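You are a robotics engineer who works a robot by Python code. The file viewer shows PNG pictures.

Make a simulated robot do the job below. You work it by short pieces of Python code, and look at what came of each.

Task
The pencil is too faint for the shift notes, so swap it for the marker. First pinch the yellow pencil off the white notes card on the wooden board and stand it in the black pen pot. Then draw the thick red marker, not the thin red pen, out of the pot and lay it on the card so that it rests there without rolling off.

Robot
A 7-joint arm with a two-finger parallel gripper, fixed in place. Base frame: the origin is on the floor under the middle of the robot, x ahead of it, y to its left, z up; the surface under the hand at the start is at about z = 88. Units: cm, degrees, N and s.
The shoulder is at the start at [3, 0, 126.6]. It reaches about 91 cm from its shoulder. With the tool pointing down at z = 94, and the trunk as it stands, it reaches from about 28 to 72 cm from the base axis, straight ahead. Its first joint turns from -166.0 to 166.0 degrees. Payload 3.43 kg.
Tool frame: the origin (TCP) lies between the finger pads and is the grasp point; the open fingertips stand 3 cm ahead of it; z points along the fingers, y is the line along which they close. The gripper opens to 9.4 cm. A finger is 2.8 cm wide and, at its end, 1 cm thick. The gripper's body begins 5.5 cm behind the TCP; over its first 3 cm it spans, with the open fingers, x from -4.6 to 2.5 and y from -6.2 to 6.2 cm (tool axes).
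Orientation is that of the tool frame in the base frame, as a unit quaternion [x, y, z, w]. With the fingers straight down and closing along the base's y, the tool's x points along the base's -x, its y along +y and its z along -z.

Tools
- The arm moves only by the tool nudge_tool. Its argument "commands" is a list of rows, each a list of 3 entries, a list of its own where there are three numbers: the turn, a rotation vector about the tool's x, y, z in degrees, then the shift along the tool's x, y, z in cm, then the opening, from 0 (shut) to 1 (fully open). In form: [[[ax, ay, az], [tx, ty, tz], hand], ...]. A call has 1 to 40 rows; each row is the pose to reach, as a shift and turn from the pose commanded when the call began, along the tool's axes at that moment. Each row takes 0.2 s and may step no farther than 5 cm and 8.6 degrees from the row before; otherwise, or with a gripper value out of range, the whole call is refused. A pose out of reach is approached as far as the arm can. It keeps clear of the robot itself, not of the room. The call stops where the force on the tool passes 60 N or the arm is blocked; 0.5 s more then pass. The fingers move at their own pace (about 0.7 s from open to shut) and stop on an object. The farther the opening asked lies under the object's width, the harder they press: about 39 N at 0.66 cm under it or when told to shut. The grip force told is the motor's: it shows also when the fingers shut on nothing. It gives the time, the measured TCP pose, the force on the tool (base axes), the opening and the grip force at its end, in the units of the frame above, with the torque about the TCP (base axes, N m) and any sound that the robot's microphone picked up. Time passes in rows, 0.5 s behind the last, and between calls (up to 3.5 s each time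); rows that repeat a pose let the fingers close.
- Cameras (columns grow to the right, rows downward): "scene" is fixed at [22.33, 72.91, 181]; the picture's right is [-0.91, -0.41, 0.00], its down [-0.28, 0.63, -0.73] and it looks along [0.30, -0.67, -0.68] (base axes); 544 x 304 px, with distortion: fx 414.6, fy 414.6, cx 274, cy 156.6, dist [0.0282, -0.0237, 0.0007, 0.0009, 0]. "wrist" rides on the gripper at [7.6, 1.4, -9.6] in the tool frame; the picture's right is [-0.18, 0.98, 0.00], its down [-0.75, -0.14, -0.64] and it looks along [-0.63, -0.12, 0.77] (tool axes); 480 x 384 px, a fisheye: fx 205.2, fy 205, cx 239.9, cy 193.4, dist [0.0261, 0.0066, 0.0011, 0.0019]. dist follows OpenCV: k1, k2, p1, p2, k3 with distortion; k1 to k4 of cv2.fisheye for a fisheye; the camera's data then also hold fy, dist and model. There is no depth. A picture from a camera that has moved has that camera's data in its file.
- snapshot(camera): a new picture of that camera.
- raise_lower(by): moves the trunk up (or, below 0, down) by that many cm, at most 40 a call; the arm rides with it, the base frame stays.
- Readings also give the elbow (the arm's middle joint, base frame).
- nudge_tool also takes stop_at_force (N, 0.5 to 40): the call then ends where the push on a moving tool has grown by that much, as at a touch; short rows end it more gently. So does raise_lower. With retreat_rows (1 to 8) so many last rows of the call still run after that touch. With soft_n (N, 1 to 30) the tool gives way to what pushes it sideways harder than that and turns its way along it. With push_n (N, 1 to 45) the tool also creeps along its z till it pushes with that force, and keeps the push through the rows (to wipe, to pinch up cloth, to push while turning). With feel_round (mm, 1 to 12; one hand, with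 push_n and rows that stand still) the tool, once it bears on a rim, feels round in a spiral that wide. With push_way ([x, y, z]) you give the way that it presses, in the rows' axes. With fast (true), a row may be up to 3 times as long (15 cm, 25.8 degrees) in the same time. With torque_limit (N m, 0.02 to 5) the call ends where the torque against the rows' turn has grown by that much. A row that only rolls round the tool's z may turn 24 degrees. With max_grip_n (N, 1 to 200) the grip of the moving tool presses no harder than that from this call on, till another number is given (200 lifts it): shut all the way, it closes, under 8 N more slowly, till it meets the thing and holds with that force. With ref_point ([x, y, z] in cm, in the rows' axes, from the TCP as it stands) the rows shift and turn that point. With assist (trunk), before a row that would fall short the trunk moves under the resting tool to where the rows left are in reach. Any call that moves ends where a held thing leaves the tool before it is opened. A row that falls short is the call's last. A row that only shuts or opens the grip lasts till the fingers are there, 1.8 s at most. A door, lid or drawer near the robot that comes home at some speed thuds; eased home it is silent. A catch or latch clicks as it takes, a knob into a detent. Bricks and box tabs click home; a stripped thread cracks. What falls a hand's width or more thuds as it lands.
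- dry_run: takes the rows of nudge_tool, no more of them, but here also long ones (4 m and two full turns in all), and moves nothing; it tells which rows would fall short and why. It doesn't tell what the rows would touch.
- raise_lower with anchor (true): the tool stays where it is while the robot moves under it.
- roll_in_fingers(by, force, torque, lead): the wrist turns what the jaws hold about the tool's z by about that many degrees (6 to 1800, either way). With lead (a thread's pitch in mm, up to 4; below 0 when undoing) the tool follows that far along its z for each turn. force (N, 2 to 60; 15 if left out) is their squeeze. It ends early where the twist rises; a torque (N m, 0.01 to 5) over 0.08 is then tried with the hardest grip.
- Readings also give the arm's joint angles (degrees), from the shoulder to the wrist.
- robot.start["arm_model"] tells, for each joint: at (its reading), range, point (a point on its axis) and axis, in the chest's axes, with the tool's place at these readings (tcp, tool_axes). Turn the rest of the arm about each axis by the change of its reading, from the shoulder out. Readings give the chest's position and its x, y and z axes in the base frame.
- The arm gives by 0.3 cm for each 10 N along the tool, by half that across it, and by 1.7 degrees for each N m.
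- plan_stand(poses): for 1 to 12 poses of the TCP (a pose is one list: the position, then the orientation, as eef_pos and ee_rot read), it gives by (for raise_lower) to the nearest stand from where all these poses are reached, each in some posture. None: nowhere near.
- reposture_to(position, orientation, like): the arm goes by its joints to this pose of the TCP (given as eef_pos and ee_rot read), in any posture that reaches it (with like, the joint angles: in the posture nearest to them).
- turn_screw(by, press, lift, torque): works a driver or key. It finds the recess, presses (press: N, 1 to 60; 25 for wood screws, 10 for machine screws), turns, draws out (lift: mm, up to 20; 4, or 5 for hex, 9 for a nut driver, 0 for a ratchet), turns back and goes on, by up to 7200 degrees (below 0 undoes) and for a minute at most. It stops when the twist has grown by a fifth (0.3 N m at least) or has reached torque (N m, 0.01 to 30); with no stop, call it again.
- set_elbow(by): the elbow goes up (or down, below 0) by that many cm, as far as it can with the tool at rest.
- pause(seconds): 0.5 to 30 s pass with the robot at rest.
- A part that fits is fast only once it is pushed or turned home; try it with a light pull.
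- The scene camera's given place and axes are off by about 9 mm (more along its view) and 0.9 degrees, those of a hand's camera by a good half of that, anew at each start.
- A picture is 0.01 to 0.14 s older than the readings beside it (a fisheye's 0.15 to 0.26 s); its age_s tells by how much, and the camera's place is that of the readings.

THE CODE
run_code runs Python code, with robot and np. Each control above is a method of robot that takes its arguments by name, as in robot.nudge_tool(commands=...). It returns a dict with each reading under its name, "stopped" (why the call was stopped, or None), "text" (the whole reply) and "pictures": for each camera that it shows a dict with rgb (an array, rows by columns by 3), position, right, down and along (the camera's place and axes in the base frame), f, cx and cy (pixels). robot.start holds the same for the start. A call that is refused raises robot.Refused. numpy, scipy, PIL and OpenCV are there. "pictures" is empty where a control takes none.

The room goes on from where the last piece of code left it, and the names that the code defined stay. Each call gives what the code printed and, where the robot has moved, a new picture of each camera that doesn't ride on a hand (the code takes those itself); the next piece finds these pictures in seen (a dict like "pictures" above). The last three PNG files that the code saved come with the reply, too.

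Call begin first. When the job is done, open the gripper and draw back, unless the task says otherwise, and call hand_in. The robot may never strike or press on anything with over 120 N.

Request:
begin()

```text
The code runs in /workdir/runs/start0.
t: 0.0
eef_pos: [45.43, -12.17, 122.79]
ee_rot: [0.0, 1.0, 0.0, 0.0]
force: [0.3, 0.1, 0.2]
ft_torque: [0.01, -0.03, 0.0]
finger_gap: 9.39
grip_force: 0.1
joint angles: [7.2, 18.3, -10.7, 108.0, 4.1, 54.0, -19.7]
elbow: [17.72, -2.75, 160.05]
trunk travel left (down, up): [-27.5, 31.5]
chest position: [0.04, 0.06, 126.59]
chest axes: [[1.0, -0.0002, -0.0002], [0.0002, 1.0, 0.0], [0.0002, 0.0, 1.0]]
at 0 s; pictures: scene
```

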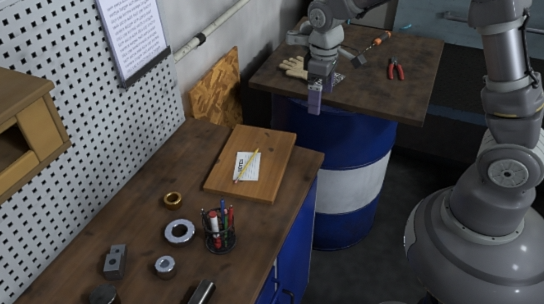

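```python
from PIL import Image
import cv2
print(robot.start.keys())
print(robot.start['arm_model'])
def save(p,name,scale=2,crop=None):
    im=Image.fromarray(p['rgb'])
    if crop: im=im.crop(crop)
    im=im.resize((int(im.width*scale),int(im.height*scale)),Image.BICUBIC)
    im.save(name)
r=robot.snapshot(camera='wrist')
print(r['text'])
w0=r['pictures']['wrist']
print({k:v for k,v in w0.items() if k!='rgb'})
save(w0,'w.png',2)
s0=robot.snapshot(camera='scene')['pictures']['scene']
print({k:v for k,v in s0.items() if k!='rgb'})
save(s0,'s.png',6,(150,110,330,280))
```

```text
dict_keys(['stopped', 'text', 't', 'eef_pos', 'ee_rot', 'force', 'ft_torque', 'finger_gap', 'grip_force', 'joint angles', 'elbow', 'trunk travel left (down, up)', 'chest position', 'chest axes', 'pictures', 'arm_model'])
{'at': [7.17, 18.32, -10.68, 108.01, 4.13, 54.03, -19.72], 'range': [[-164.0, 164.0], [-84.0, 118.0], [-147.0, 147.0], [2.0, 147.0], [-164.0, 164.0], [-115.0, 115.0], [-172.0, 172.0]], 'point': [[2.98, 0.0, -16.54], [2.97, 0.01, 0.02], [6.38, -0.42, 10.39], [17.71, -2.55, 33.42], [28.06, -5.97, 30.14], [45.47, -12.22, 16.73], [45.47, -12.22, 9.73]], 'axis': [[0.0002, 0.0, -1.0], [0.1248, 0.9922, 0.0], [0.3117, -0.0392, 0.9494], [0.2971, 0.9531, -0.0582], [0.7619, -0.2734, -0.5871], [0.3378, 0.9412, 0.0001], [0.0002, 0.0, -1.0]], 'slides': [False, False, False, False, False, False, False], 'tcp': [45.47, -12.22, -3.77], 'tool_axes': [[-1.0, 0.0003, -0.0002], [0.0003, 1.0, 0.0], [0.0002, 0.0, -1.0]]}
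taken
{'position': array([ 37.84, -10.8 , 132.44]), 'right': array([1.840e-01, 9.829e-01, 4.000e-04]), 'down': array([ 0.7542, -0.1415,  0.6412]), 'along': array([ 0.6302, -0.1177, -0.7674]), 'f': 205.2, 'cx': 239.9, 'cy': 193.4, 'fy': 205.0, 'dist': array([0.0261, 0.0066, 0.0011, 0.0019]), 'model': 'fisheye', 'age_s': 0.187}
{'position': array([ 22.33,  72.91, 181.  ]), 'right': array([-0.9136, -0.4066,  0.    ]), 'down': array([-0.2785,  0.6258, -0.7286]), 'along': array([ 0.2962, -0.6657, -0.6849]), 'f': 414.6, 'cx': 274.0, 'cy': 156.6, 'fy': 414.6, 'dist': array([ 0.0282, -0.0237,  0.0007,  0.0009,  0.    ]), 'model': 'radial', 'age_s': 0.09}
at 0 s; pictures: w.png, s.png
```

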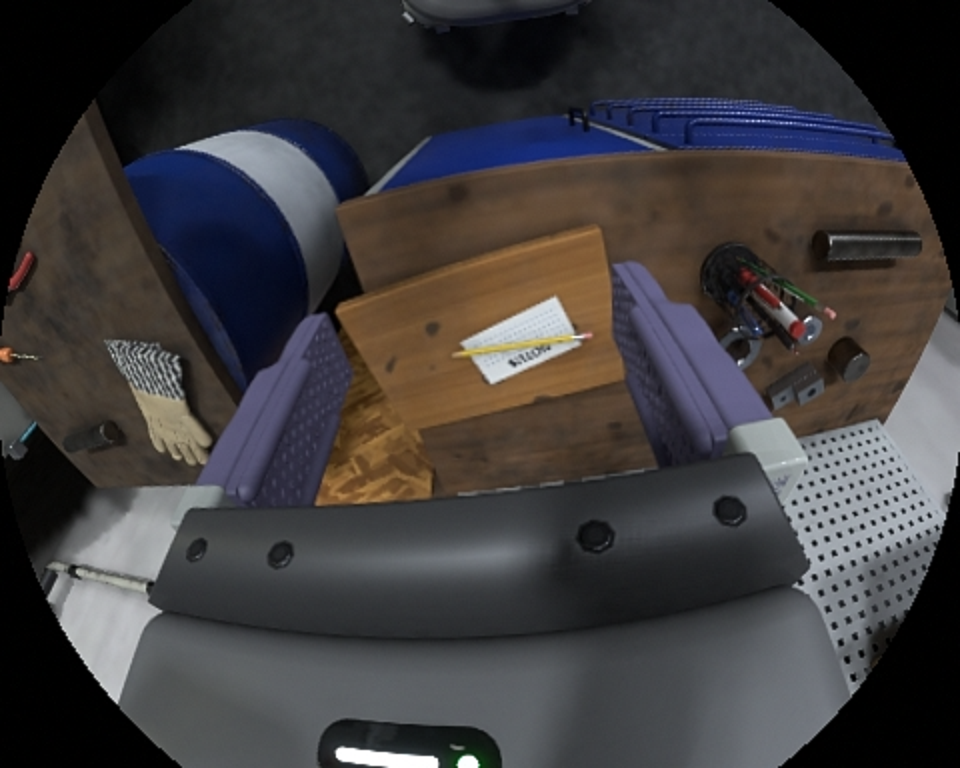

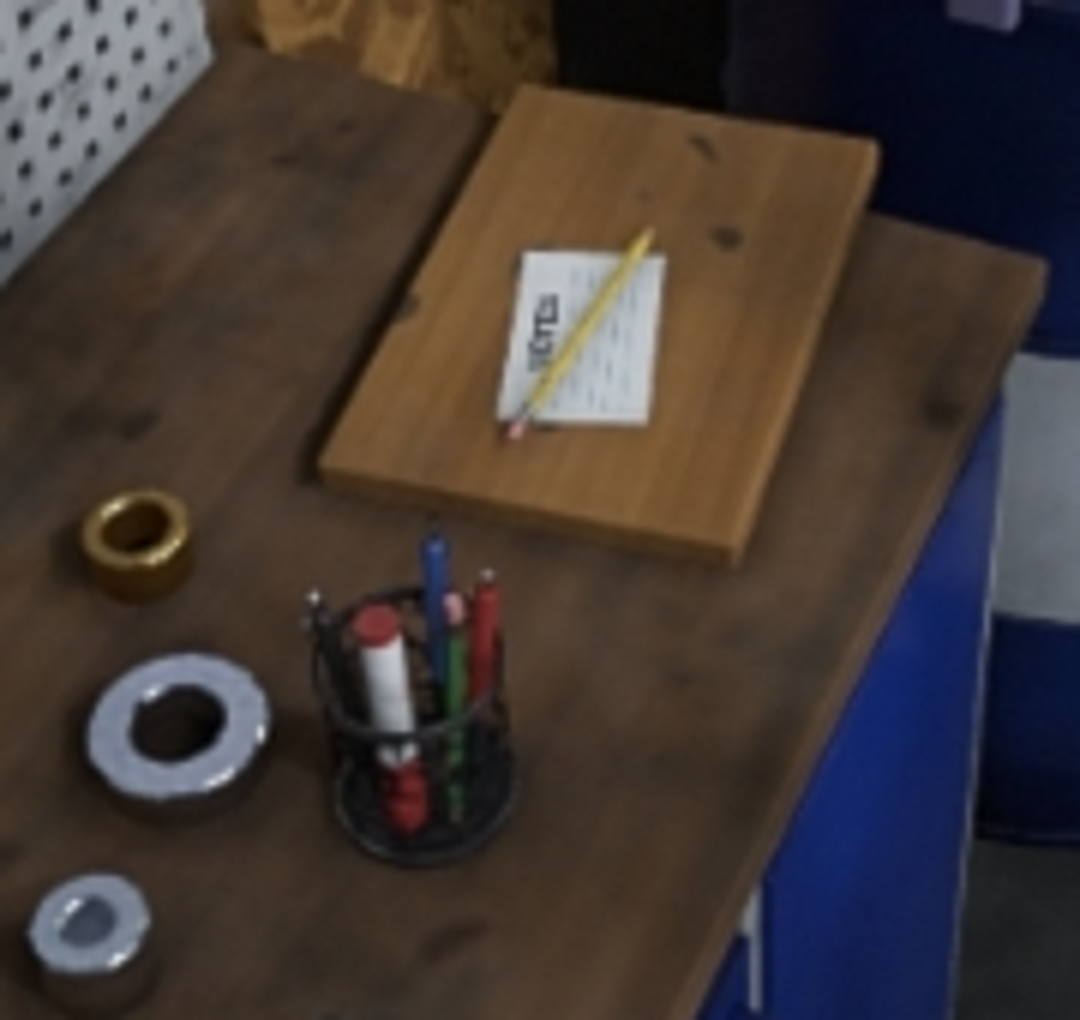

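```python
from scipy.spatial.transform import Rotation as Rot
def ray(p,u,v):
    K=np.array([[p['f'],0,p['cx']],[0,p.get('fy',p['f']),p['cy']],[0,0,1.]])
    pts=np.array([[[u,v]]],float)
    if p.get('model')=='fisheye':
        x=(u-p['cx'])/p['f']; y=(v-p['cy'])/p['fy']
        td=np.hypot(x,y); th=td; k=p['dist']
        for _ in range(30):
            th=td/(1+k[0]*th**2+k[1]*th**4+k[2]*th**6+k[3]*th**8)
        s=np.sin(th)/max(td,1e-9)
        d=np.array([x*s,y*s,np.cos(th)])
    else:
        q=cv2.undistortPoints(pts,K,np.array(p['dist']))[0,0]
        d=np.array([q[0],q[1],1.])
    w=d[0]*np.array(p['right'])+d[1]*np.array(p['down'])+d[2]*np.array(p['along'])
    return np.array(p['position'],float),w/np.linalg.norm(w)
def proj(p,X):
    X=np.atleast_2d(np.array(X,float))-p['position']
    x=X@p['right'];y=X@p['down'];z=X@p['along']
    k=p['dist']
    if p.get('model')=='fisheye':
        r=np.hypot(x,y); th=np.arctan2(r,z)
        td=th*(1+k[0]*th**2+k[1]*th**4+k[2]*th**6+k[3]*th**8)
        s=td/np.maximum(r,1e-9)
        return np.c_[p['f']*x*s+p['cx'],p['fy']*y*s+p['cy']]
    a=x/z;b=y/z;r2=a*a+b*b;rad=1+k[0]*r2+k[1]*r2*r2+k[4]*r2**3
    a2=a*rad+2*k[2]*a*b+k[3]*(r2+2*a*a); b2=b*rad+k[2]*(r2+2*b*b)+2*k[3]*a*b
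    return np.c_[p['f']*a2+p['cx'],p['fy']*b2+p['cy']]
def onz(p,u,v,z):
    o,d=ray(p,u,v); return o+d*(z-o[2])/d[2]
def tri(obs):
    A=np.zeros((3,3));b=np.zeros(3);R=[]
    for p,u,v in obs:
        o,d=ray(p,u,v);M=np.eye(3)-np.outer(d,d);A+=M;b+=M@o;R.append((o,M))
    X=np.linalg.solve(A,b)
    return X.round(2),[round(float(np.linalg.norm(M@(X-o))),2) for o,M in R]
def sc(x,y): return (150+(x+.5)/6-.5,110+(y+.5)/6-.5)
def wc(x,y): return ((x+.5)/2-.5,(y+.5)/2-.5)
for n,a,b in [('tip',(652,229),(453,355)),('eraser',(512,434),(592,336)),('c1',(524,252),(490,384)),('c2',(665,256),(460,341)),('c3',(648,423),(556,296)),('b1',(738,548),(599,226)),('b2',(876,144),(336,305)),('mk',(376,622),(797,329)),('tablecorner',(1045,262),(338,205))]:
    print(n,tri([(s0,*sc(*a)),(w0,*wc(*b))]))
```

```text
tip (array([ 69.56, -20.56,  86.49]), [0.31, 0.31])
eraser (array([68.42, -1.72, 88.43]), [0.25, 0.25])
c1 (array([ 75.75, -16.44,  86.04]), [0.13, 0.13])
c2 (array([ 68.01, -19.24,  85.96]), [0.46, 0.46])
c3 (array([62.55, -5.88, 87.58]), [0.47, 0.47])
b1 (array([54.49,  0.  , 87.66]), [0.78, 0.78])
b2 (array([ 60.97, -35.6 ,  83.52]), [1.21, 1.21])
mk (array([ 62.43,  19.8 , 100.69]), [0.24, 0.24])
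tablecorner (array([ 47.67, -29.51,  84.4 ]), [1.52, 1.52])
at 0 s; pictures: none, as the robot has not moved
```

```python
state={'p':np.array(robot.start['eef_pos'],float),'R':Rot.from_quat(robot.start['ee_rot'])}
last=robot.start
def upd(r):
    global last
    last=r
    state['p']=np.array(r['eef_pos'],float); state['R']=Rot.from_quat(r['ee_rot'])
hand=1.0
def rows_to(p,R,h,step=3.0,astep=6.0,p0=None,R0=None,hold=0):
    P0=state['p'];RR0=state['R']
    if p0 is None: p0=P0
    if R0 is None: R0=RR0
    p=np.array(p,float)
    rv=(R0.inv()*R).as_rotvec()
    n=int(max(1,np.ceil(np.linalg.norm(p-p0)/step),np.ceil(np.degrees(np.linalg.norm(rv))/astep)))
    rows=[]
    for i in range(1,n+1):
        t=i/n
        Ri=R0*Rot.from_rotvec(rv*t); pi=p0+(p-p0)*t
        rows.append([np.degrees((RR0.inv()*Ri).as_rotvec()).tolist(),RR0.inv().apply(pi-P0).tolist(),h])
    rows+= [rows[-1]]*hold
    return rows
def brief(r):
    print('pos',r['eef_pos'],'q',r['ee_rot'],'F',r['force'],'gap',r['finger_gap'],'grip',r['grip_force'],'stop',r['stopped'],'J',r.get('joint angles'))
    for l in r['text'].split('\n'):
        if any(k in l.lower() for k in ['sound','short','hear','thud','click']): print('  >>',l)
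def goto(p,R=None,h=None,step=3.0,astep=6.0,hold=0,**kw):
    global hand
    if R is None: R=state['R']
    if h is not None: hand=h
    rows=rows_to(p,R,hand,step,astep,hold=hold)
    r=robot.nudge_tool(commands=rows,**kw); upd(r); brief(r); return r
def dry(p,R):
    rows=rows_to(p,R,hand,5,8)
    if len(rows)>40: rows=rows_to(p,R,hand,15,20)
    r=robot.dry_run(commands=rows); print(r['text']); return r
def snap(cam='wrist'):
    p=robot.snapshot(camera=cam)['pictures'][cam]
    p['tcp']=state['p'].copy(); p['R']=state['R']
    return p
RD=Rot.from_quat([0,1,0,0])
def Rz(a): return Rot.from_euler('z',a,degrees=True)
def Rx(a): return Rot.from_euler('x',a,degrees=True)
def Ry(a): return Rot.from_euler('y',a,degrees=True)
w0['tcp']=state['p'].copy(); w0['R']=state['R']
dry([60,-12,108],RD)
dry([69,-11,90],RD)
goto([60,-12,108],RD)
w1=snap(); save(w1,'w1.png',2)
```

```text
every row is in reach
every row is in reach
pos [60.04, -12.21, 107.94] q [-0.001, 1.0, 0.0, -0.002] F [-0.2, 0.2, -0.3] gap 9.39 grip 0.0 stop None J [7.4, 50.3, -7.6, 79.7, 7.5, 50.7, -17.1]
at 2 s; pictures: scene, w1.png
```

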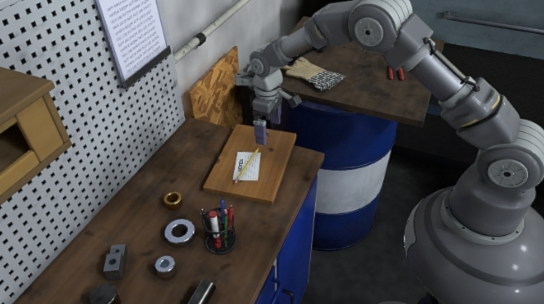

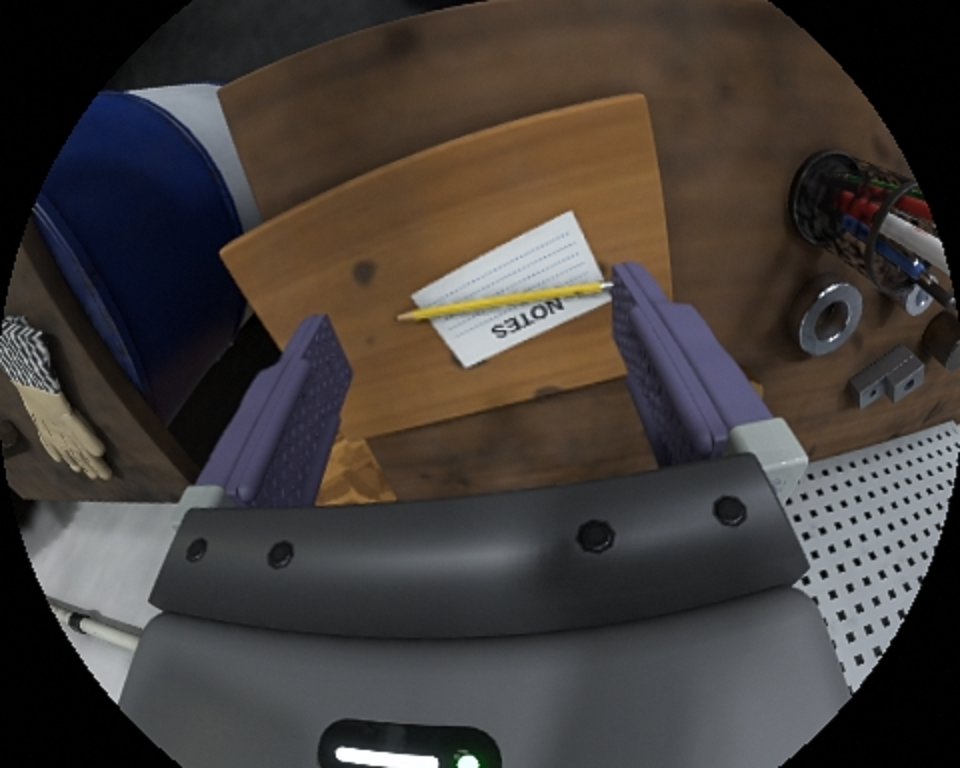

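```python
goto([64,-10,103],Rz(-60)*RD)
w2=snap(); save(w2,'w2.png',2)
goto([64,-10,105],Rz(45)*RD)
w3=snap(); save(w3,'w3.png',2)
goto([56,4,113],Rz(30)*RD)
w4=snap(); save(w4,'w4.png',2)
```

```text
pos [64.08, -9.82, 102.92] q [0.5, 0.866, 0.0, -0.001] F [0.5, -0.6, -0.3] gap 9.39 grip 0.0 stop None J [-1.7, 61.4, -20.0, 69.2, 22.0, 53.0, 38.2]
pos [63.95, -10.05, 105.27] q [-0.382, 0.924, -0.003, 0.004] F [0.0, 0.1, 0.4] gap 9.39 grip 0.1 stop None J [11.2, 57.2, 3.5, 70.4, -3.8, 52.0, -52.0]
pos [56.06, 4.1, 112.99] q [-0.258, 0.966, 0.0, -0.001] F [0.1, 0.4, 0.1] gap 9.39 grip 0.1 stop None J [-4.9, 38.3, -0.8, 92.9, 0.7, 49.0, -26.2]
at 11 s; pictures: scene, w2.png, w3.png, w4.png
```

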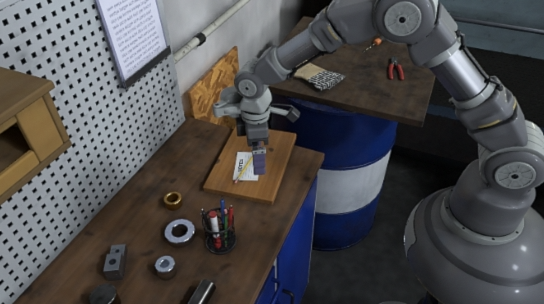

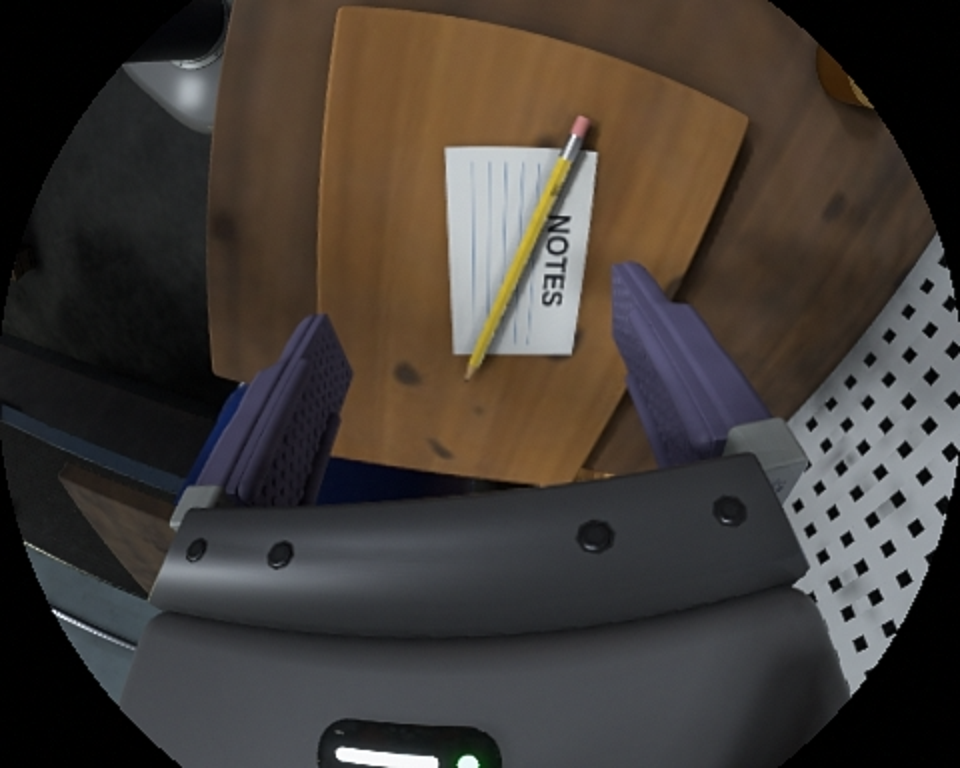

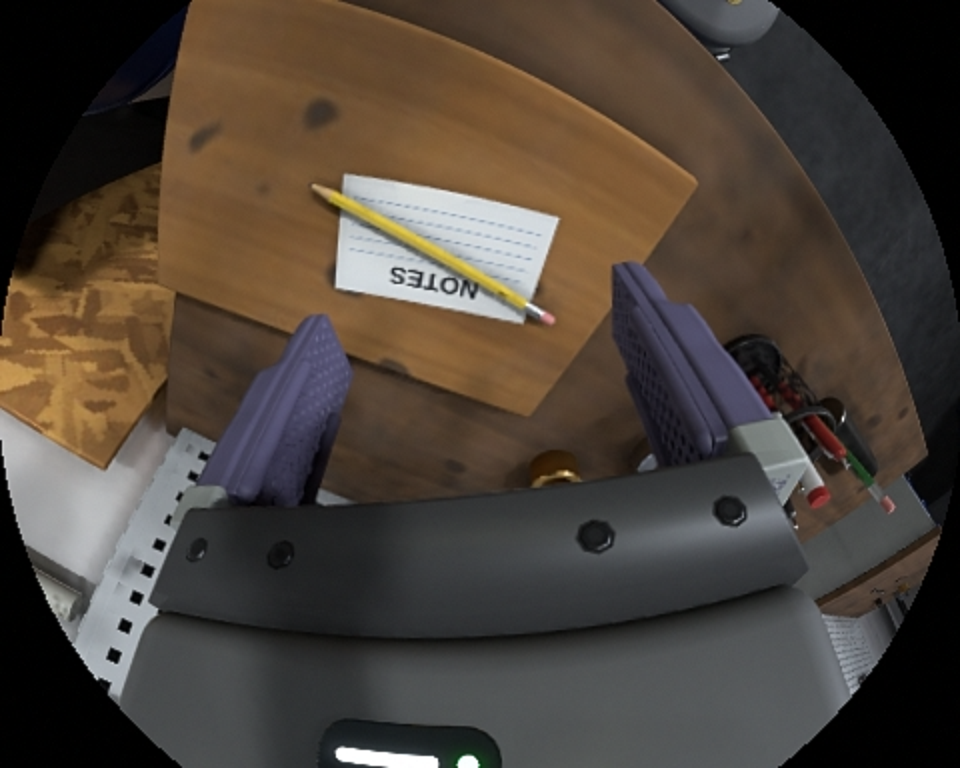

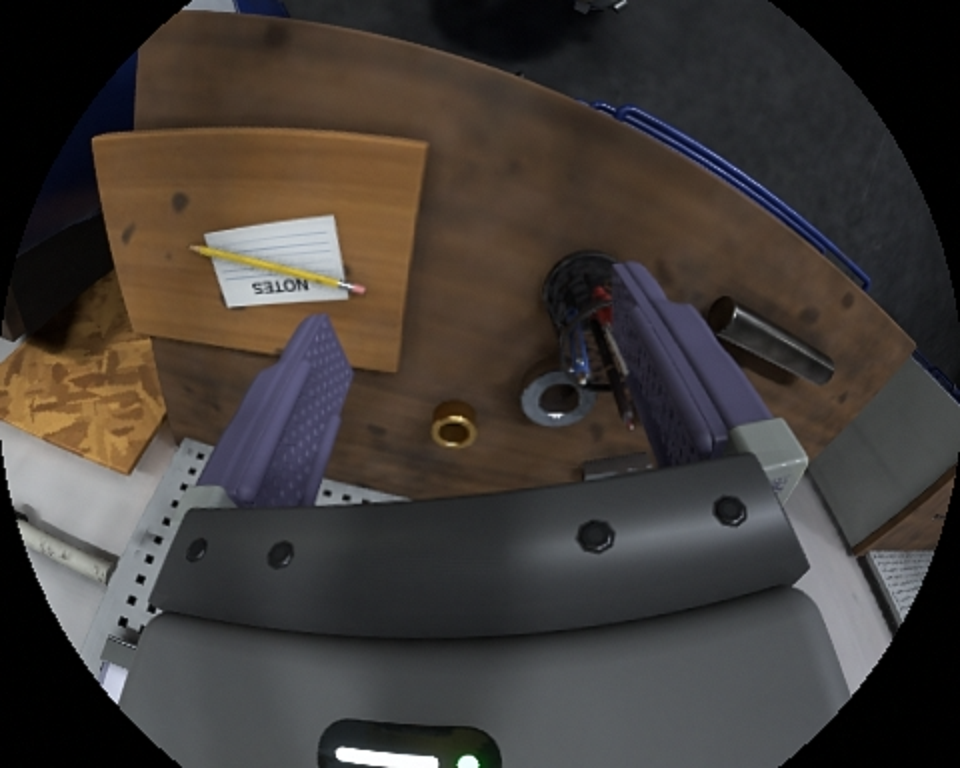

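```python
from scipy.optimize import least_squares
OBS={
'w0':dict(tip=(453,355),er=(592,336),c1=(490,384),c2=(460,341),c3=(556,296),b1=(599,226),b2=(336,305),knot=(432,328),tc=(338,205)),
'w1':dict(tip=(396,318),c1=(466,367),c2=(411,296),c3=(572,211),b1=(644,95),b2=(220,251),knot=(364,271),tc=(219,91)),
'w2':dict(tip=(466,380),er=(584,118),c1=(571,354),c2=(454,354),c3=(445,147),c4=(598,152),b1=(339,8),b3=(748,118),knot=(406,374),tc=(213,373)),
'w3':dict(tip=(311,186),er=(554,322),c1=(335,287),c2=(345,174),c3=(559,217),c4=(524,323),b1=(697,182),b3=(528,415),knot=(319,113),b4=(158,283)),
'w4':dict(tip=(190,248),er=(365,290),c1=(227,307),c2=(205,234),c3=(332,215),c4=(348,299),b1=(428,143),b2=(93,139),b3=(398,372),b4=(133,332),knot=(179,202)),
}
OBS={k:{n:wc(*v) for n,v in d.items()} for k,d in OBS.items()}
OBS['s0']={n:sc(*v) for n,v in dict(tip=(652,229),er=(512,434),c1=(524,252),c2=(665,256),c3=(648,423),c4=(498,418),b1=(738,548),b2=(876,144),b3=(319,464),b4=(522,86),knot=(727,237),tc=(1045,262)).items()}
PICS=dict(w0=w0,w1=w1,w2=w2,w3=w3,w4=w4,s0=s0)
def corr(p,cw=None,cs=None):
    if cw is None: cw=CW
    if cs is None: cs=CS
    c=cw if p.get('model')=='fisheye' else cs
    M=np.c_[p['right'],p['down'],p['along']]
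    M2=M@Rot.from_rotvec(np.radians(c[3:])).as_matrix()
    q=dict(p); q['position']=np.array(p['position'])+M@c[:3]
    q['right'],q['down'],q['along']=M2.T
    return q
def bundle():
    global CW,CS,PT
    names=sorted({n for d in OBS.values() for n in d})
    X0=np.array([tri([(PICS[k],*d[n]) for k,d in OBS.items() if n in d])[0] for n in names])
    def res(x):
        cw,cs=x[:6],x[6:12];X=x[12:].reshape(-1,3);out=[]
        for k,d in OBS.items():
            q=corr(PICS[k],cw,cs)
            ns=list(d); out.append(((proj(q,X[[names.index(n) for n in ns]])-np.array([d[n] for n in ns]))/0.6).ravel())
        out+= [cw[:3]/0.35,cw[3:]/0.4,cs[:3]/0.7,cs[3:]/0.6]
        return np.concatenate(out)
    s=least_squares(res,np.r_[np.zeros(12),X0.ravel()],loss='soft_l1')
    CW,CS=s.x[:6],s.x[6:12];PT=dict(zip(names,s.x[12:].reshape(-1,3)))
    print('CW',CW.round(2),'CS',CS.round(2),'rms',np.sqrt(np.mean(s.fun**2))*0.6)
    for n in names: print(n,PT[n].round(2))
    for k,d in OBS.items():
        q=corr(PICS[k]); print(k,{n:(proj(q,PT[n])[0]-d[n]).round(1).tolist() for n in d})
bundle()
```

```text
CW [ 0.16  0.26  0.27 -0.98  0.36  0.37] CS [ 0.22 -0.09  0.11  0.84  0.69  1.62] rms 0.734073273742523
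b1 [54.01 -0.42 90.57]
b2 [ 58.45 -31.79  90.56]
b3 [75.25  2.43 91.18]
b4 [ 78.91 -27.99  91.99]
c1 [ 72.55 -15.34  91.64]
c2 [ 65.53 -17.9   91.43]
c3 [61.25 -6.03 91.45]
c4 [68.27 -3.42 91.69]
er [66.78 -2.13 92.24]
knot [ 63.08 -20.82  91.16]
tc [ 46.98 -27.67  88.93]
tip [ 66.92 -19.29  91.94]
w0 {'tip': [-0.7, 0.1], 'er': [-0.2, -0.8], 'c1': [0.6, -0.4], 'c2': [0.2, 0.4], 'c3': [-0.4, -0.2], 'b1': [-0.2, 0.4], 'b2': [0.1, 2.6], 'knot': [0.1, -0.0], 'tc': [0.3, 1.9]}
w1 {'tip': [0.5, -0.1], 'c1': [-0.1, -0.4], 'c2': [-0.1, -0.7], 'c3': [-0.3, -1.3], 'b1': [-0.4, -2.6], 'b2': [-0.4, 0.0], 'knot': [-0.5, 0.2], 'tc': [-1.3, -2.3]}
w2 {'tip': [1.7, 0.3], 'er': [-0.2, -0.3], 'c1': [0.3, 0.3], 'c2': [0.8, 0.2], 'c3': [0.0, 1.2], 'c4': [-0.3, -0.1], 'b1': [-0.5, -0.2], 'b3': [0.1, -0.7], 'knot': [1.4, 0.8], 'tc': [0.7, -0.3]}
w3 {'tip': [0.5, -0.4], 'er': [-0.5, 1.3], 'c1': [-0.2, 0.1], 'c2': [0.3, -0.3], 'c3': [0.3, 2.1], 'c4': [-0.6, 1.6], 'b1': [-0.4, 2.2], 'b3': [-1.0, 0.7], 'knot': [1.5, -0.4], 'b4': [-0.0, -0.2]}
w4 {'tip': [-0.5, -0.3], 'er': [-0.2, 0.0], 'c1': [0.3, -0.1], 'c2': [-0.3, -0.0], 'c3': [0.9, 0.1], 'c4': [0.5, -0.5], 'b1': [-0.1, 0.5], 'b2': [0.3, -0.3], 'b3': [-0.5, -0.9], 'b4': [0.4, 0.5], 'knot': [0.2, -0.0]}
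s0 {'tip': [-0.2, -0.4], 'er': [0.1, 0.0], 'c1': [0.4, -0.3], 'c2': [-0.2, -0.1], 'c3': [-0.2, -0.1], 'c4': [0.0, -0.2], 'b1': [-0.1, 0.8], 'b2': [-0.1, 0.5], 'b3': [0.2, 0.2], 'b4': [0.2, -0.2], 'knot': [-0.0, 0.0], 'tc': [-0.1, 0.0]}
at 11 s; pictures: none, as the robot has not moved
```

```python
for k in ['w0','w1','w2','w3','w4']:
    p=PICS[k]; M=np.c_[p['right'],p['down'],p['along']]
    print(k,p['R'].inv().apply(p['position']-p['tcp']).round(2),(p['R'].inv().as_matrix()@M).T.round(3).tolist(),p['age_s'])
def bundle2(sf=1e-4,sc_=1e-3,sp=1e-3,sr=1e-3,show=True):
    names=sorted({n for d in OBS.values() for n in d})
    X0=np.array([tri([(corr(PICS[k]),*d[n]) for k,d in OBS.items() if n in d])[0] for n in names])
    ks=list(OBS); nk=len(ks)
    def cam(x,k):
        i=ks.index(k)
        q=corr(PICS[k],x[:6],x[6:12])
        if q['model']=='fisheye':
            q=corr(q,x[15+6*i:21+6*i],None)
            q['f']=q['f']*(1+x[12]);q['fy']=q['fy']*(1+x[12]);q['cx']+=x[13];q['cy']+=x[14]
        return q
    def res(x):
        cw,cs=x[:6],x[6:12];X=x[15+6*nk:].reshape(-1,3);out=[]
        for k,d in OBS.items():
            q=cam(x,k)
            ns=list(d); out.append(((proj(q,X[[names.index(n) for n in ns]])-np.array([d[n] for n in ns]))/0.4).ravel())
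        pv=x[15:15+6*nk].reshape(-1,6)
        out+= [cw[:3]/0.35,cw[3:]/0.4,cs[:3]/0.7,cs[3:]/0.6,x[12:13]/sf,x[13:15]/sc_,(pv[:,:3]/sp).ravel(),(pv[:,3:]/sr).ravel()]
        return np.concatenate(out)
    s=least_squares(res,np.r_[np.zeros(15+6*nk),X0.ravel()],x_scale='jac')
    x=s.x; P=dict(zip(names,x[15+6*nk:].reshape(-1,3)))
    print('CW',x[:6].round(2),'CS',x[6:12].round(2),'intr',x[12:15].round(3),'cost',s.cost)
    print(x[15:15+6*nk].reshape(-1,6).round(2))
    for n in names: print(n,P[n].round(2),end='; ')
    print()
    if show:
      for k,d in OBS.items():
        q=cam(x,k); print(k,{n:(proj(q,P[n])[0]-d[n]).round(1).tolist() for n in d})
    return x,P
bundle2(0.03,3,show=True);
bundle2(sp=0.1,sr=0.3,show=True);
```

```text
w0 [ 7.59  1.37 -9.65] [[-0.184, 0.983, -0.0], [-0.754, -0.142, -0.641], [-0.63, -0.118, 0.767]] 0.187
w1 [ 7.54  1.43 -9.59] [[-0.188, 0.982, -0.002], [-0.751, -0.145, -0.644], [-0.633, -0.119, 0.765]] 0.216
w2 [ 7.76  1.39 -9.69] [[-0.187, 0.983, -0.002], [-0.751, -0.144, -0.645], [-0.634, -0.119, 0.764]] 0.21
w3 [ 7.7   1.4  -9.56] [[-0.185, 0.983, -0.0], [-0.754, -0.142, -0.642], [-0.631, -0.118, 0.767]] 0.2
w4 [ 7.67  1.24 -9.72] [[-0.181, 0.983, -0.001], [-0.754, -0.14, -0.642], [-0.632, -0.116, 0.767]] 0.188
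CW [ 0.19  0.18  0.37 -1.37  0.15  0.36] CS [0.26 0.07 0.31 0.84 0.68 1.81] intr [ 0.002 -0.491  1.517] cost 195.98808820749585
[[ 0.  0.  0. -0.  0. -0.]
 [-0. -0. -0.  0. -0. -0.]
 [ 0.  0.  0. -0.  0. -0.]
 [ 0.  0.  0. -0. -0.  0.]
 [-0. -0.  0.  0. -0.  0.]
 [ 0.  0.  0.  0. -0. -0.]]
b1 [54.06 -0.45 90.35]; b2 [ 58.43 -31.99  90.04]; b3 [75.21  2.39 91.06]; b4 [ 78.82 -27.96  91.86]; c1 [ 72.54 -15.35  91.47]; c2 [ 65.51 -17.89  91.31]; c3 [61.25 -6.05 91.22]; c4 [68.28 -3.44 91.45]; er [66.78 -2.15 92.03]; knot [ 63.06 -20.84  90.99]; tc [ 47.01 -27.72  88.59]; tip [ 66.83 -19.25  91.9 ]; 
w0 {'tip': [-0.5, 0.1], 'er': [-0.1, -0.8], 'c1': [0.7, -0.4], 'c2': [0.4, 0.5], 'c3': [-0.3, -0.3], 'b1': [-0.1, 0.4], 'b2': [-0.2, 2.0], 'knot': [0.1, -0.1], 'tc': [0.3, 1.8]}
w1 {'tip': [0.5, -0.3], 'c1': [-0.1, -0.5], 'c2': [-0.1, -0.8], 'c3': [-0.4, -1.6], 'b1': [-0.6, -2.4], 'b2': [-0.3, -0.5], 'knot': [-0.7, 0.1], 'tc': [-1.2, -1.9]}
w2 {'tip': [1.1, 0.4], 'er': [-0.4, -0.3], 'c1': [0.3, 0.3], 'c2': [0.7, 0.2], 'c3': [-0.1, 1.2], 'c4': [-0.5, -0.1], 'b1': [-0.3, 0.2], 'b3': [0.3, -0.8], 'knot': [1.3, 0.8], 'tc': [1.4, -0.6]}
w3 {'tip': [0.7, -0.7], 'er': [-0.7, 1.0], 'c1': [-0.3, -0.1], 'c2': [0.2, -0.4], 'c3': [0.1, 1.7], 'c4': [-0.7, 1.1], 'b1': [-0.8, 2.1], 'b3': [-0.9, 0.7], 'knot': [1.2, -0.7], 'b4': [-0.0, -0.3]}
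w4 {'tip': [-0.8, -0.3], 'er': [-0.2, -0.1], 'c1': [0.3, 0.0], 'c2': [-0.5, 0.1], 'c3': [0.9, -0.0], 'c4': [0.5, -0.7], 'b1': [-0.4, 0.6], 'b2': [0.5, -0.5], 'b3': [-0.6, -0.9], 'b4': [0.3, 0.5], 'knot': [-0.0, 0.1]}
s0 {'tip': [-0.1, -0.6], 'er': [0.1, 0.1], 'c1': [0.3, -0.3], 'c2': [-0.2, -0.2], 'c3': [-0.2, -0.1], 'c4': [0.0, -0.1], 'b1': [-0.2, 0.7], 'b2': [0.0, 0.7], 'b3': [0.3, 0.1], 'b4': [0.2, -0.2], 'knot': [-0.0, -0.1], 'tc': [-0.2, -0.0]}
CW [ 0.21  0.37  0.47 -0.47  0.43 -0.21] CS [ 0.2  -0.1  -0.61  0.75  0.66  1.02] intr [ 0. -0.  0.] cost 61.869543490688876
[[-0.    0.08  0.05 -0.24  0.02 -0.67]
 [ 0.01  0.   -0.13  0.14  0.05 -0.35]
 [-0.01  0.02  0.02  0.08  0.48 -0.25]
 [ 0.01 -0.05  0.05 -0.3  -0.39  0.87]
 [ 0.02 -0.03  0.05  0.04  0.08  0.28]
 [-0.    0.   -0.   -0.   -0.    0.  ]]
b1 [53.93 -0.5  90.34]; b2 [ 58.61 -32.09  90.23]; b3 [75.43  2.66 90.68]; b4 [ 79.6  -28.51  91.06]; c1 [ 72.86 -15.36  91.04]; c2 [ 65.7  -17.95  91.03]; c3 [61.25 -6.04 91.08]; c4 [68.39 -3.35 91.21]; er [66.87 -2.06 91.8 ]; knot [ 63.23 -20.93  90.76]; tc [ 47.13 -28.29  88.39]; tip [ 67.06 -19.32  91.59]; 
w0 {'tip': [-0.8, -0.5], 'er': [0.1, -0.3], 'c1': [0.2, -0.6], 'c2': [0.2, -0.0], 'c3': [-0.0, -0.2], 'b1': [0.7, 0.7], 'b2': [-0.2, 1.2], 'knot': [0.0, -0.8], 'tc': [-0.1, 0.7]}
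w1 {'tip': [0.7, 0.3], 'c1': [-0.3, 0.4], 'c2': [0.2, -0.1], 'c3': [-0.3, 0.0], 'b1': [-0.2, -0.5], 'b2': [0.2, -0.2], 'knot': [-0.1, 0.6], 'tc': [-0.3, -0.6]}
w2 {'tip': [0.4, 0.0], 'er': [-0.1, -0.2], 'c1': [-0.1, 0.1], 'c2': [-0.0, -0.2], 'c3': [-0.2, 0.5], 'c4': [-0.3, 0.0], 'b1': [0.0, -0.6], 'b3': [-0.0, 0.0], 'knot': [0.3, 0.5], 'tc': [0.4, -0.3]}
w3 {'tip': [0.3, -0.3], 'er': [-0.2, 0.0], 'c1': [-0.0, 0.0], 'c2': [-0.2, -0.1], 'c3': [0.1, 0.4], 'c4': [-0.3, 0.5], 'b1': [-0.3, -0.4], 'b3': [0.2, 0.1], 'knot': [0.4, -0.2], 'b4': [0.0, -0.2]}
w4 {'tip': [-0.6, -0.3], 'er': [-0.3, 0.3], 'c1': [0.5, 0.2], 'c2': [-0.3, 0.1], 'c3': [0.8, -0.0], 'c4': [0.5, -0.2], 'b1': [-0.7, 0.2], 'b2': [0.1, -0.4], 'b3': [-0.3, -0.1], 'b4': [0.2, 0.2], 'knot': [0.2, -0.0]}
s0 {'tip': [-0.1, -0.4], 'er': [0.0, 0.0], 'c1': [0.2, -0.1], 'c2': [-0.1, -0.0], 'c3': [-0.0, -0.1], 'c4': [-0.1, -0.2], 'b1': [0.0, 0.4], 'b2': [0.2, 0.4], 'b3': [-0.1, 0.2], 'b4': [0.1, -0.2], 'knot': [0.1, 0.1], 'tc': [-0.1, -0.1]}
at 11 s; pictures: none, as the robot has not moved
```

```python
def snap(cam='wrist',wait=0.7):
    if wait: upd(robot.pause(seconds=wait))
    p=robot.snapshot(camera=cam)['pictures'][cam]
    p['tcp']=state['p'].copy(); p['R']=state['R']
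    return p
save(s0,'s.png',6,(260,0,400,130))
goto([58,15,116],RD)
goto([64,17,113],RD)
w5=snap(); save(w5,'w5.png',2)
save(w5,'w5c.png',6,(160,30,340,210))
```

```text
pos [57.99, 15.04, 115.77] q [-0.002, 1.0, 0.001, -0.001] F [0.1, 0.2, 0.0] gap 9.39 grip 0.1 stop None J [-19.8, 41.4, -7.2, 81.8, 5.9, 57.3, 11.1]
pos [64.0, 17.01, 112.83] q [-0.002, 1.0, 0.0, -0.002] F [-0.2, 0.2, -0.7] gap 9.39 grip 0.1 stop None J [-18.8, 53.9, -6.7, 62.6, 6.3, 64.0, 12.0]
at 16 s; pictures: scene, s.png, w5.png, w5c.png
```

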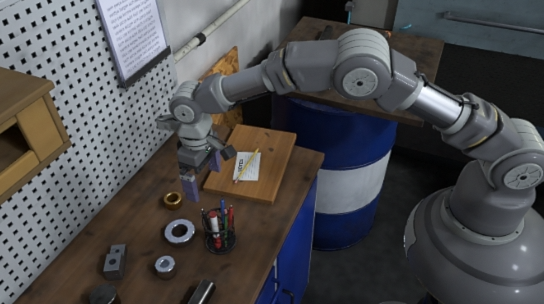

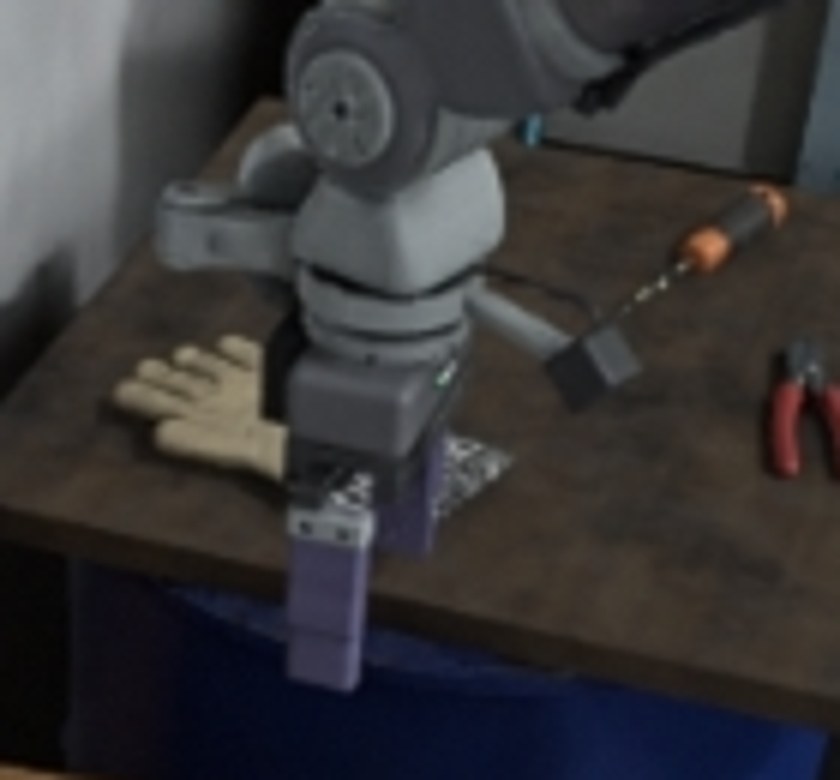

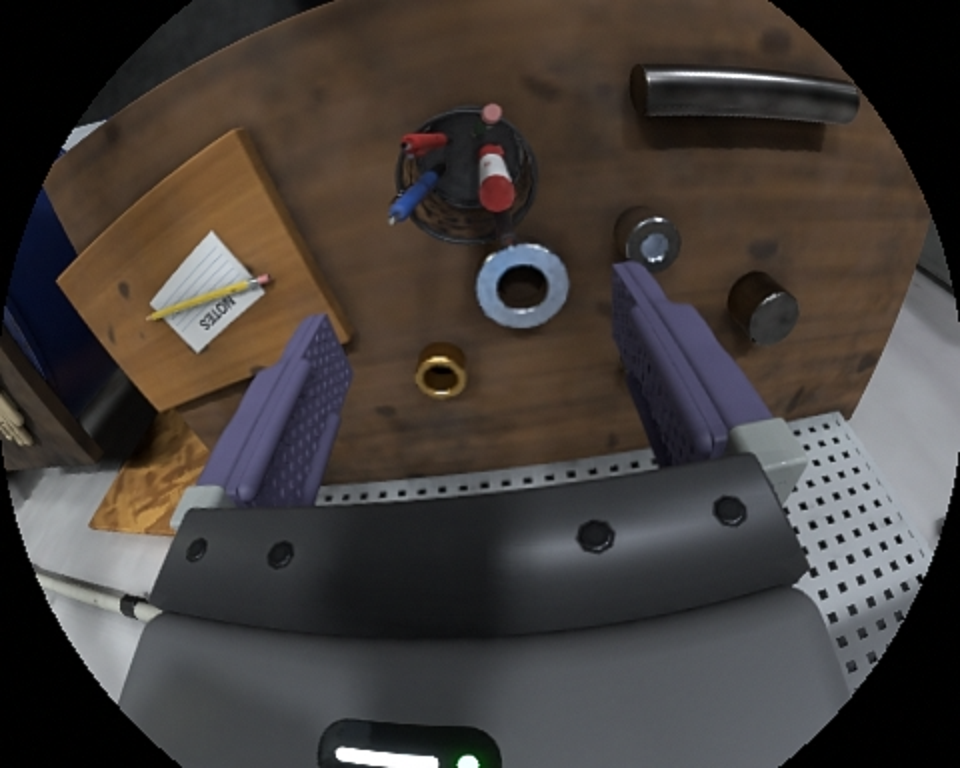

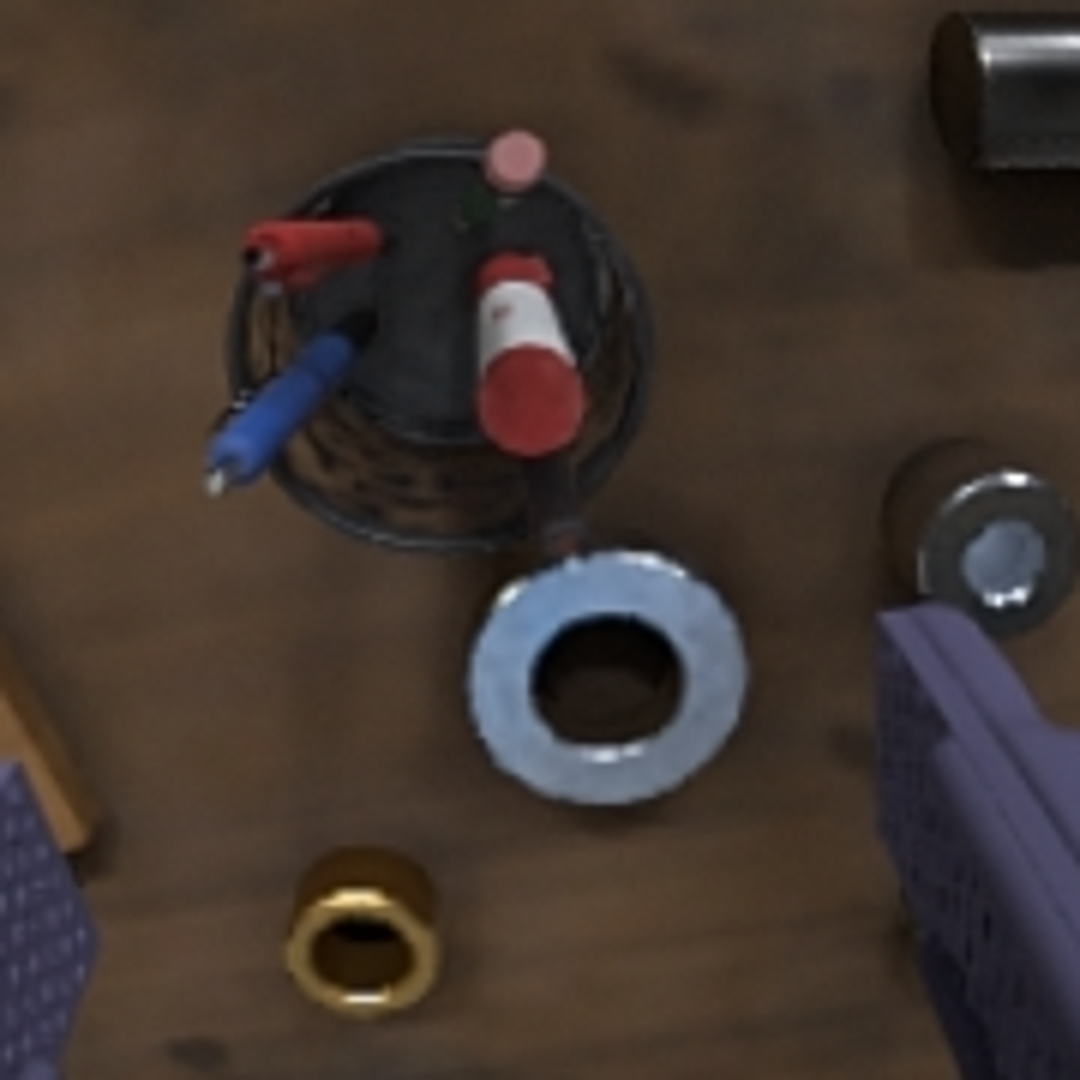

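```python
goto([64,17,113],Rz(-80)*RD)
w6=snap(); save(w6,'w6.png',2)
goto([60,10,113],Rz(70)*RD)
w7=snap(); save(w7,'w7.png',2)
goto([52,16,112],RD)
w8=snap(); save(w8,'w8.png',2)
```

```text
pos [63.98, 16.75, 113.24] q [0.647, 0.763, 0.002, 0.002] F [-0.1, -0.5, 0.6] gap 9.39 grip 0.0 stop None J [-26.9, 55.0, -23.1, 63.2, 20.7, 65.2, 84.8]
pos [59.99, 9.87, 113.05] q [-0.575, 0.818, -0.002, -0.001] F [-0.3, 0.8, -0.4] gap 9.39 grip 0.1 stop None J [-4.3, 44.7, 8.9, 80.8, -7.9, 55.2, -55.0]
pos [52.08, 16.28, 111.88] q [0.001, 1.0, 0.001, 0.001] F [-0.3, 0.1, 0.1] gap 9.39 grip 0.1 stop None J [-23.4, 37.2, -7.0, 97.3, 6.2, 45.8, 13.4]
at 29 s; pictures: scene, w6.png, w7.png, w8.png
```

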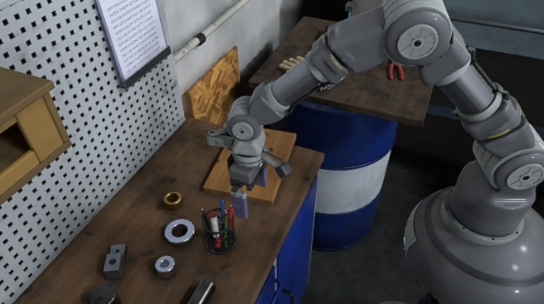

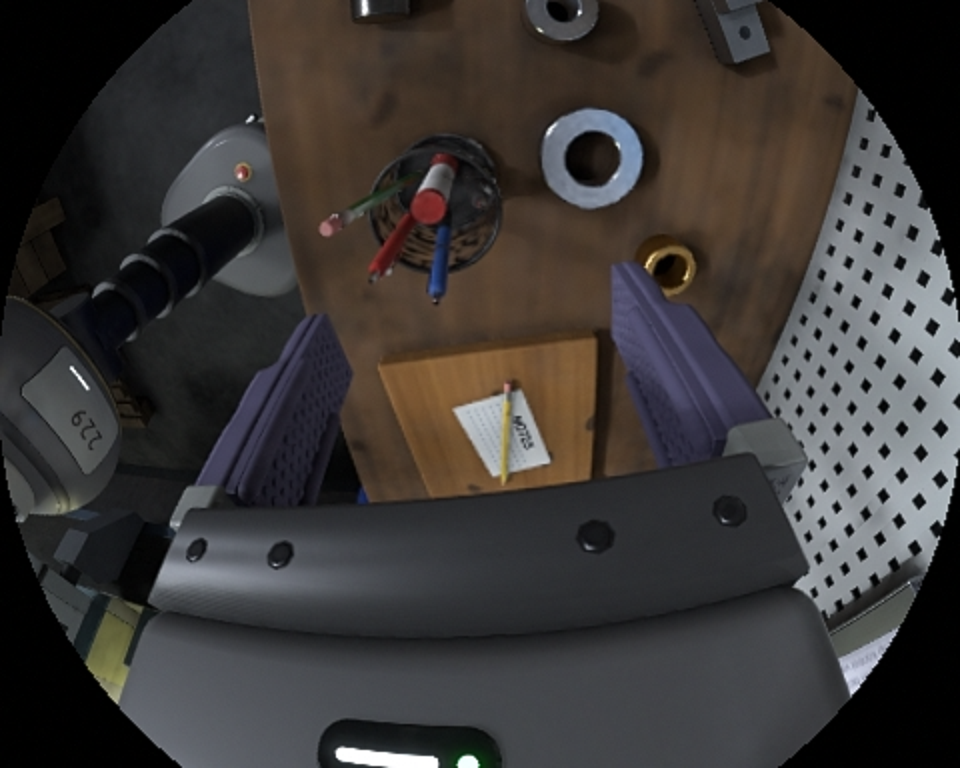

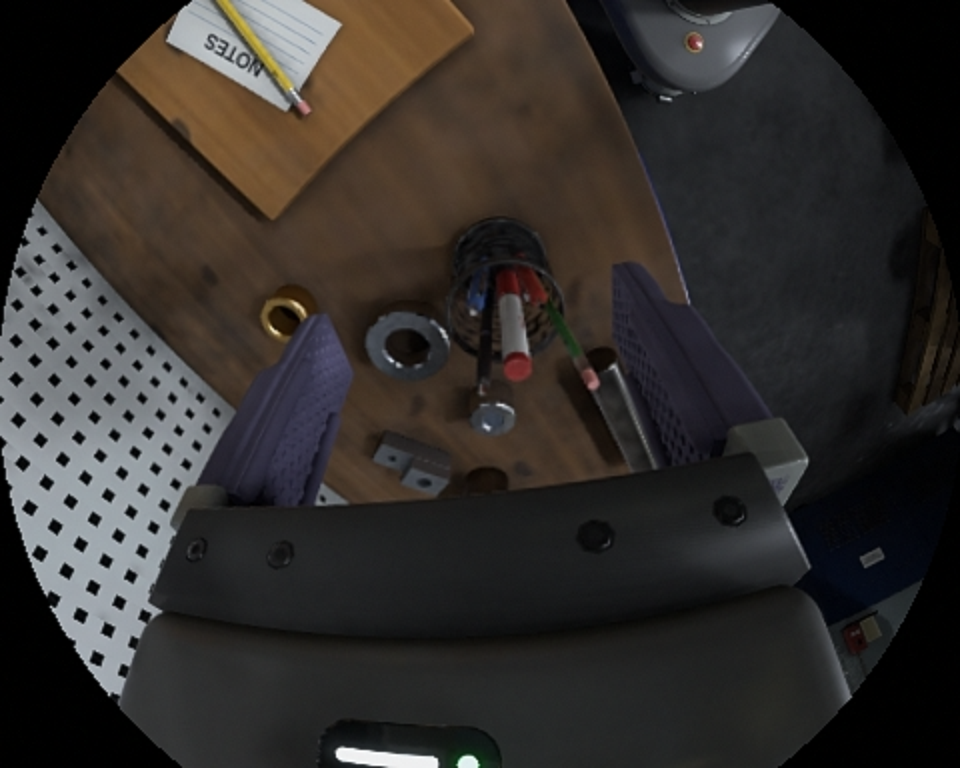

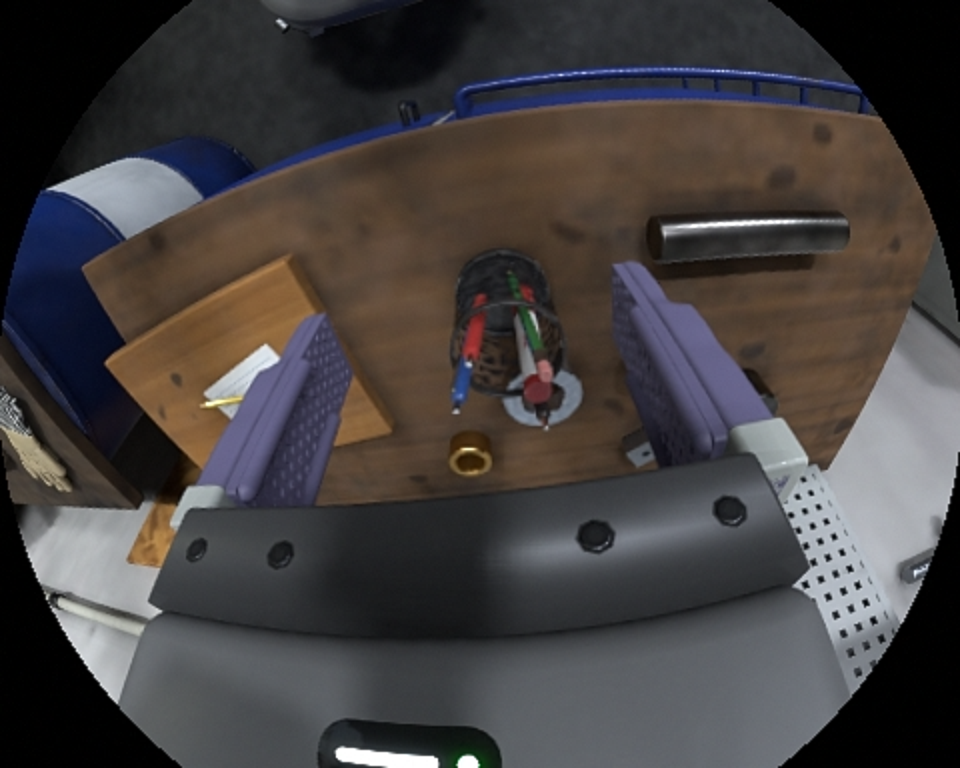

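```python
save(w6,'a.png',8,(145,50,275,165))
save(w7,'b.png',8,(200,95,320,215))
save(w8,'c.png',8,(195,110,315,230))
```

```text
at 29 s; pictures: a.png, b.png, c.png
```

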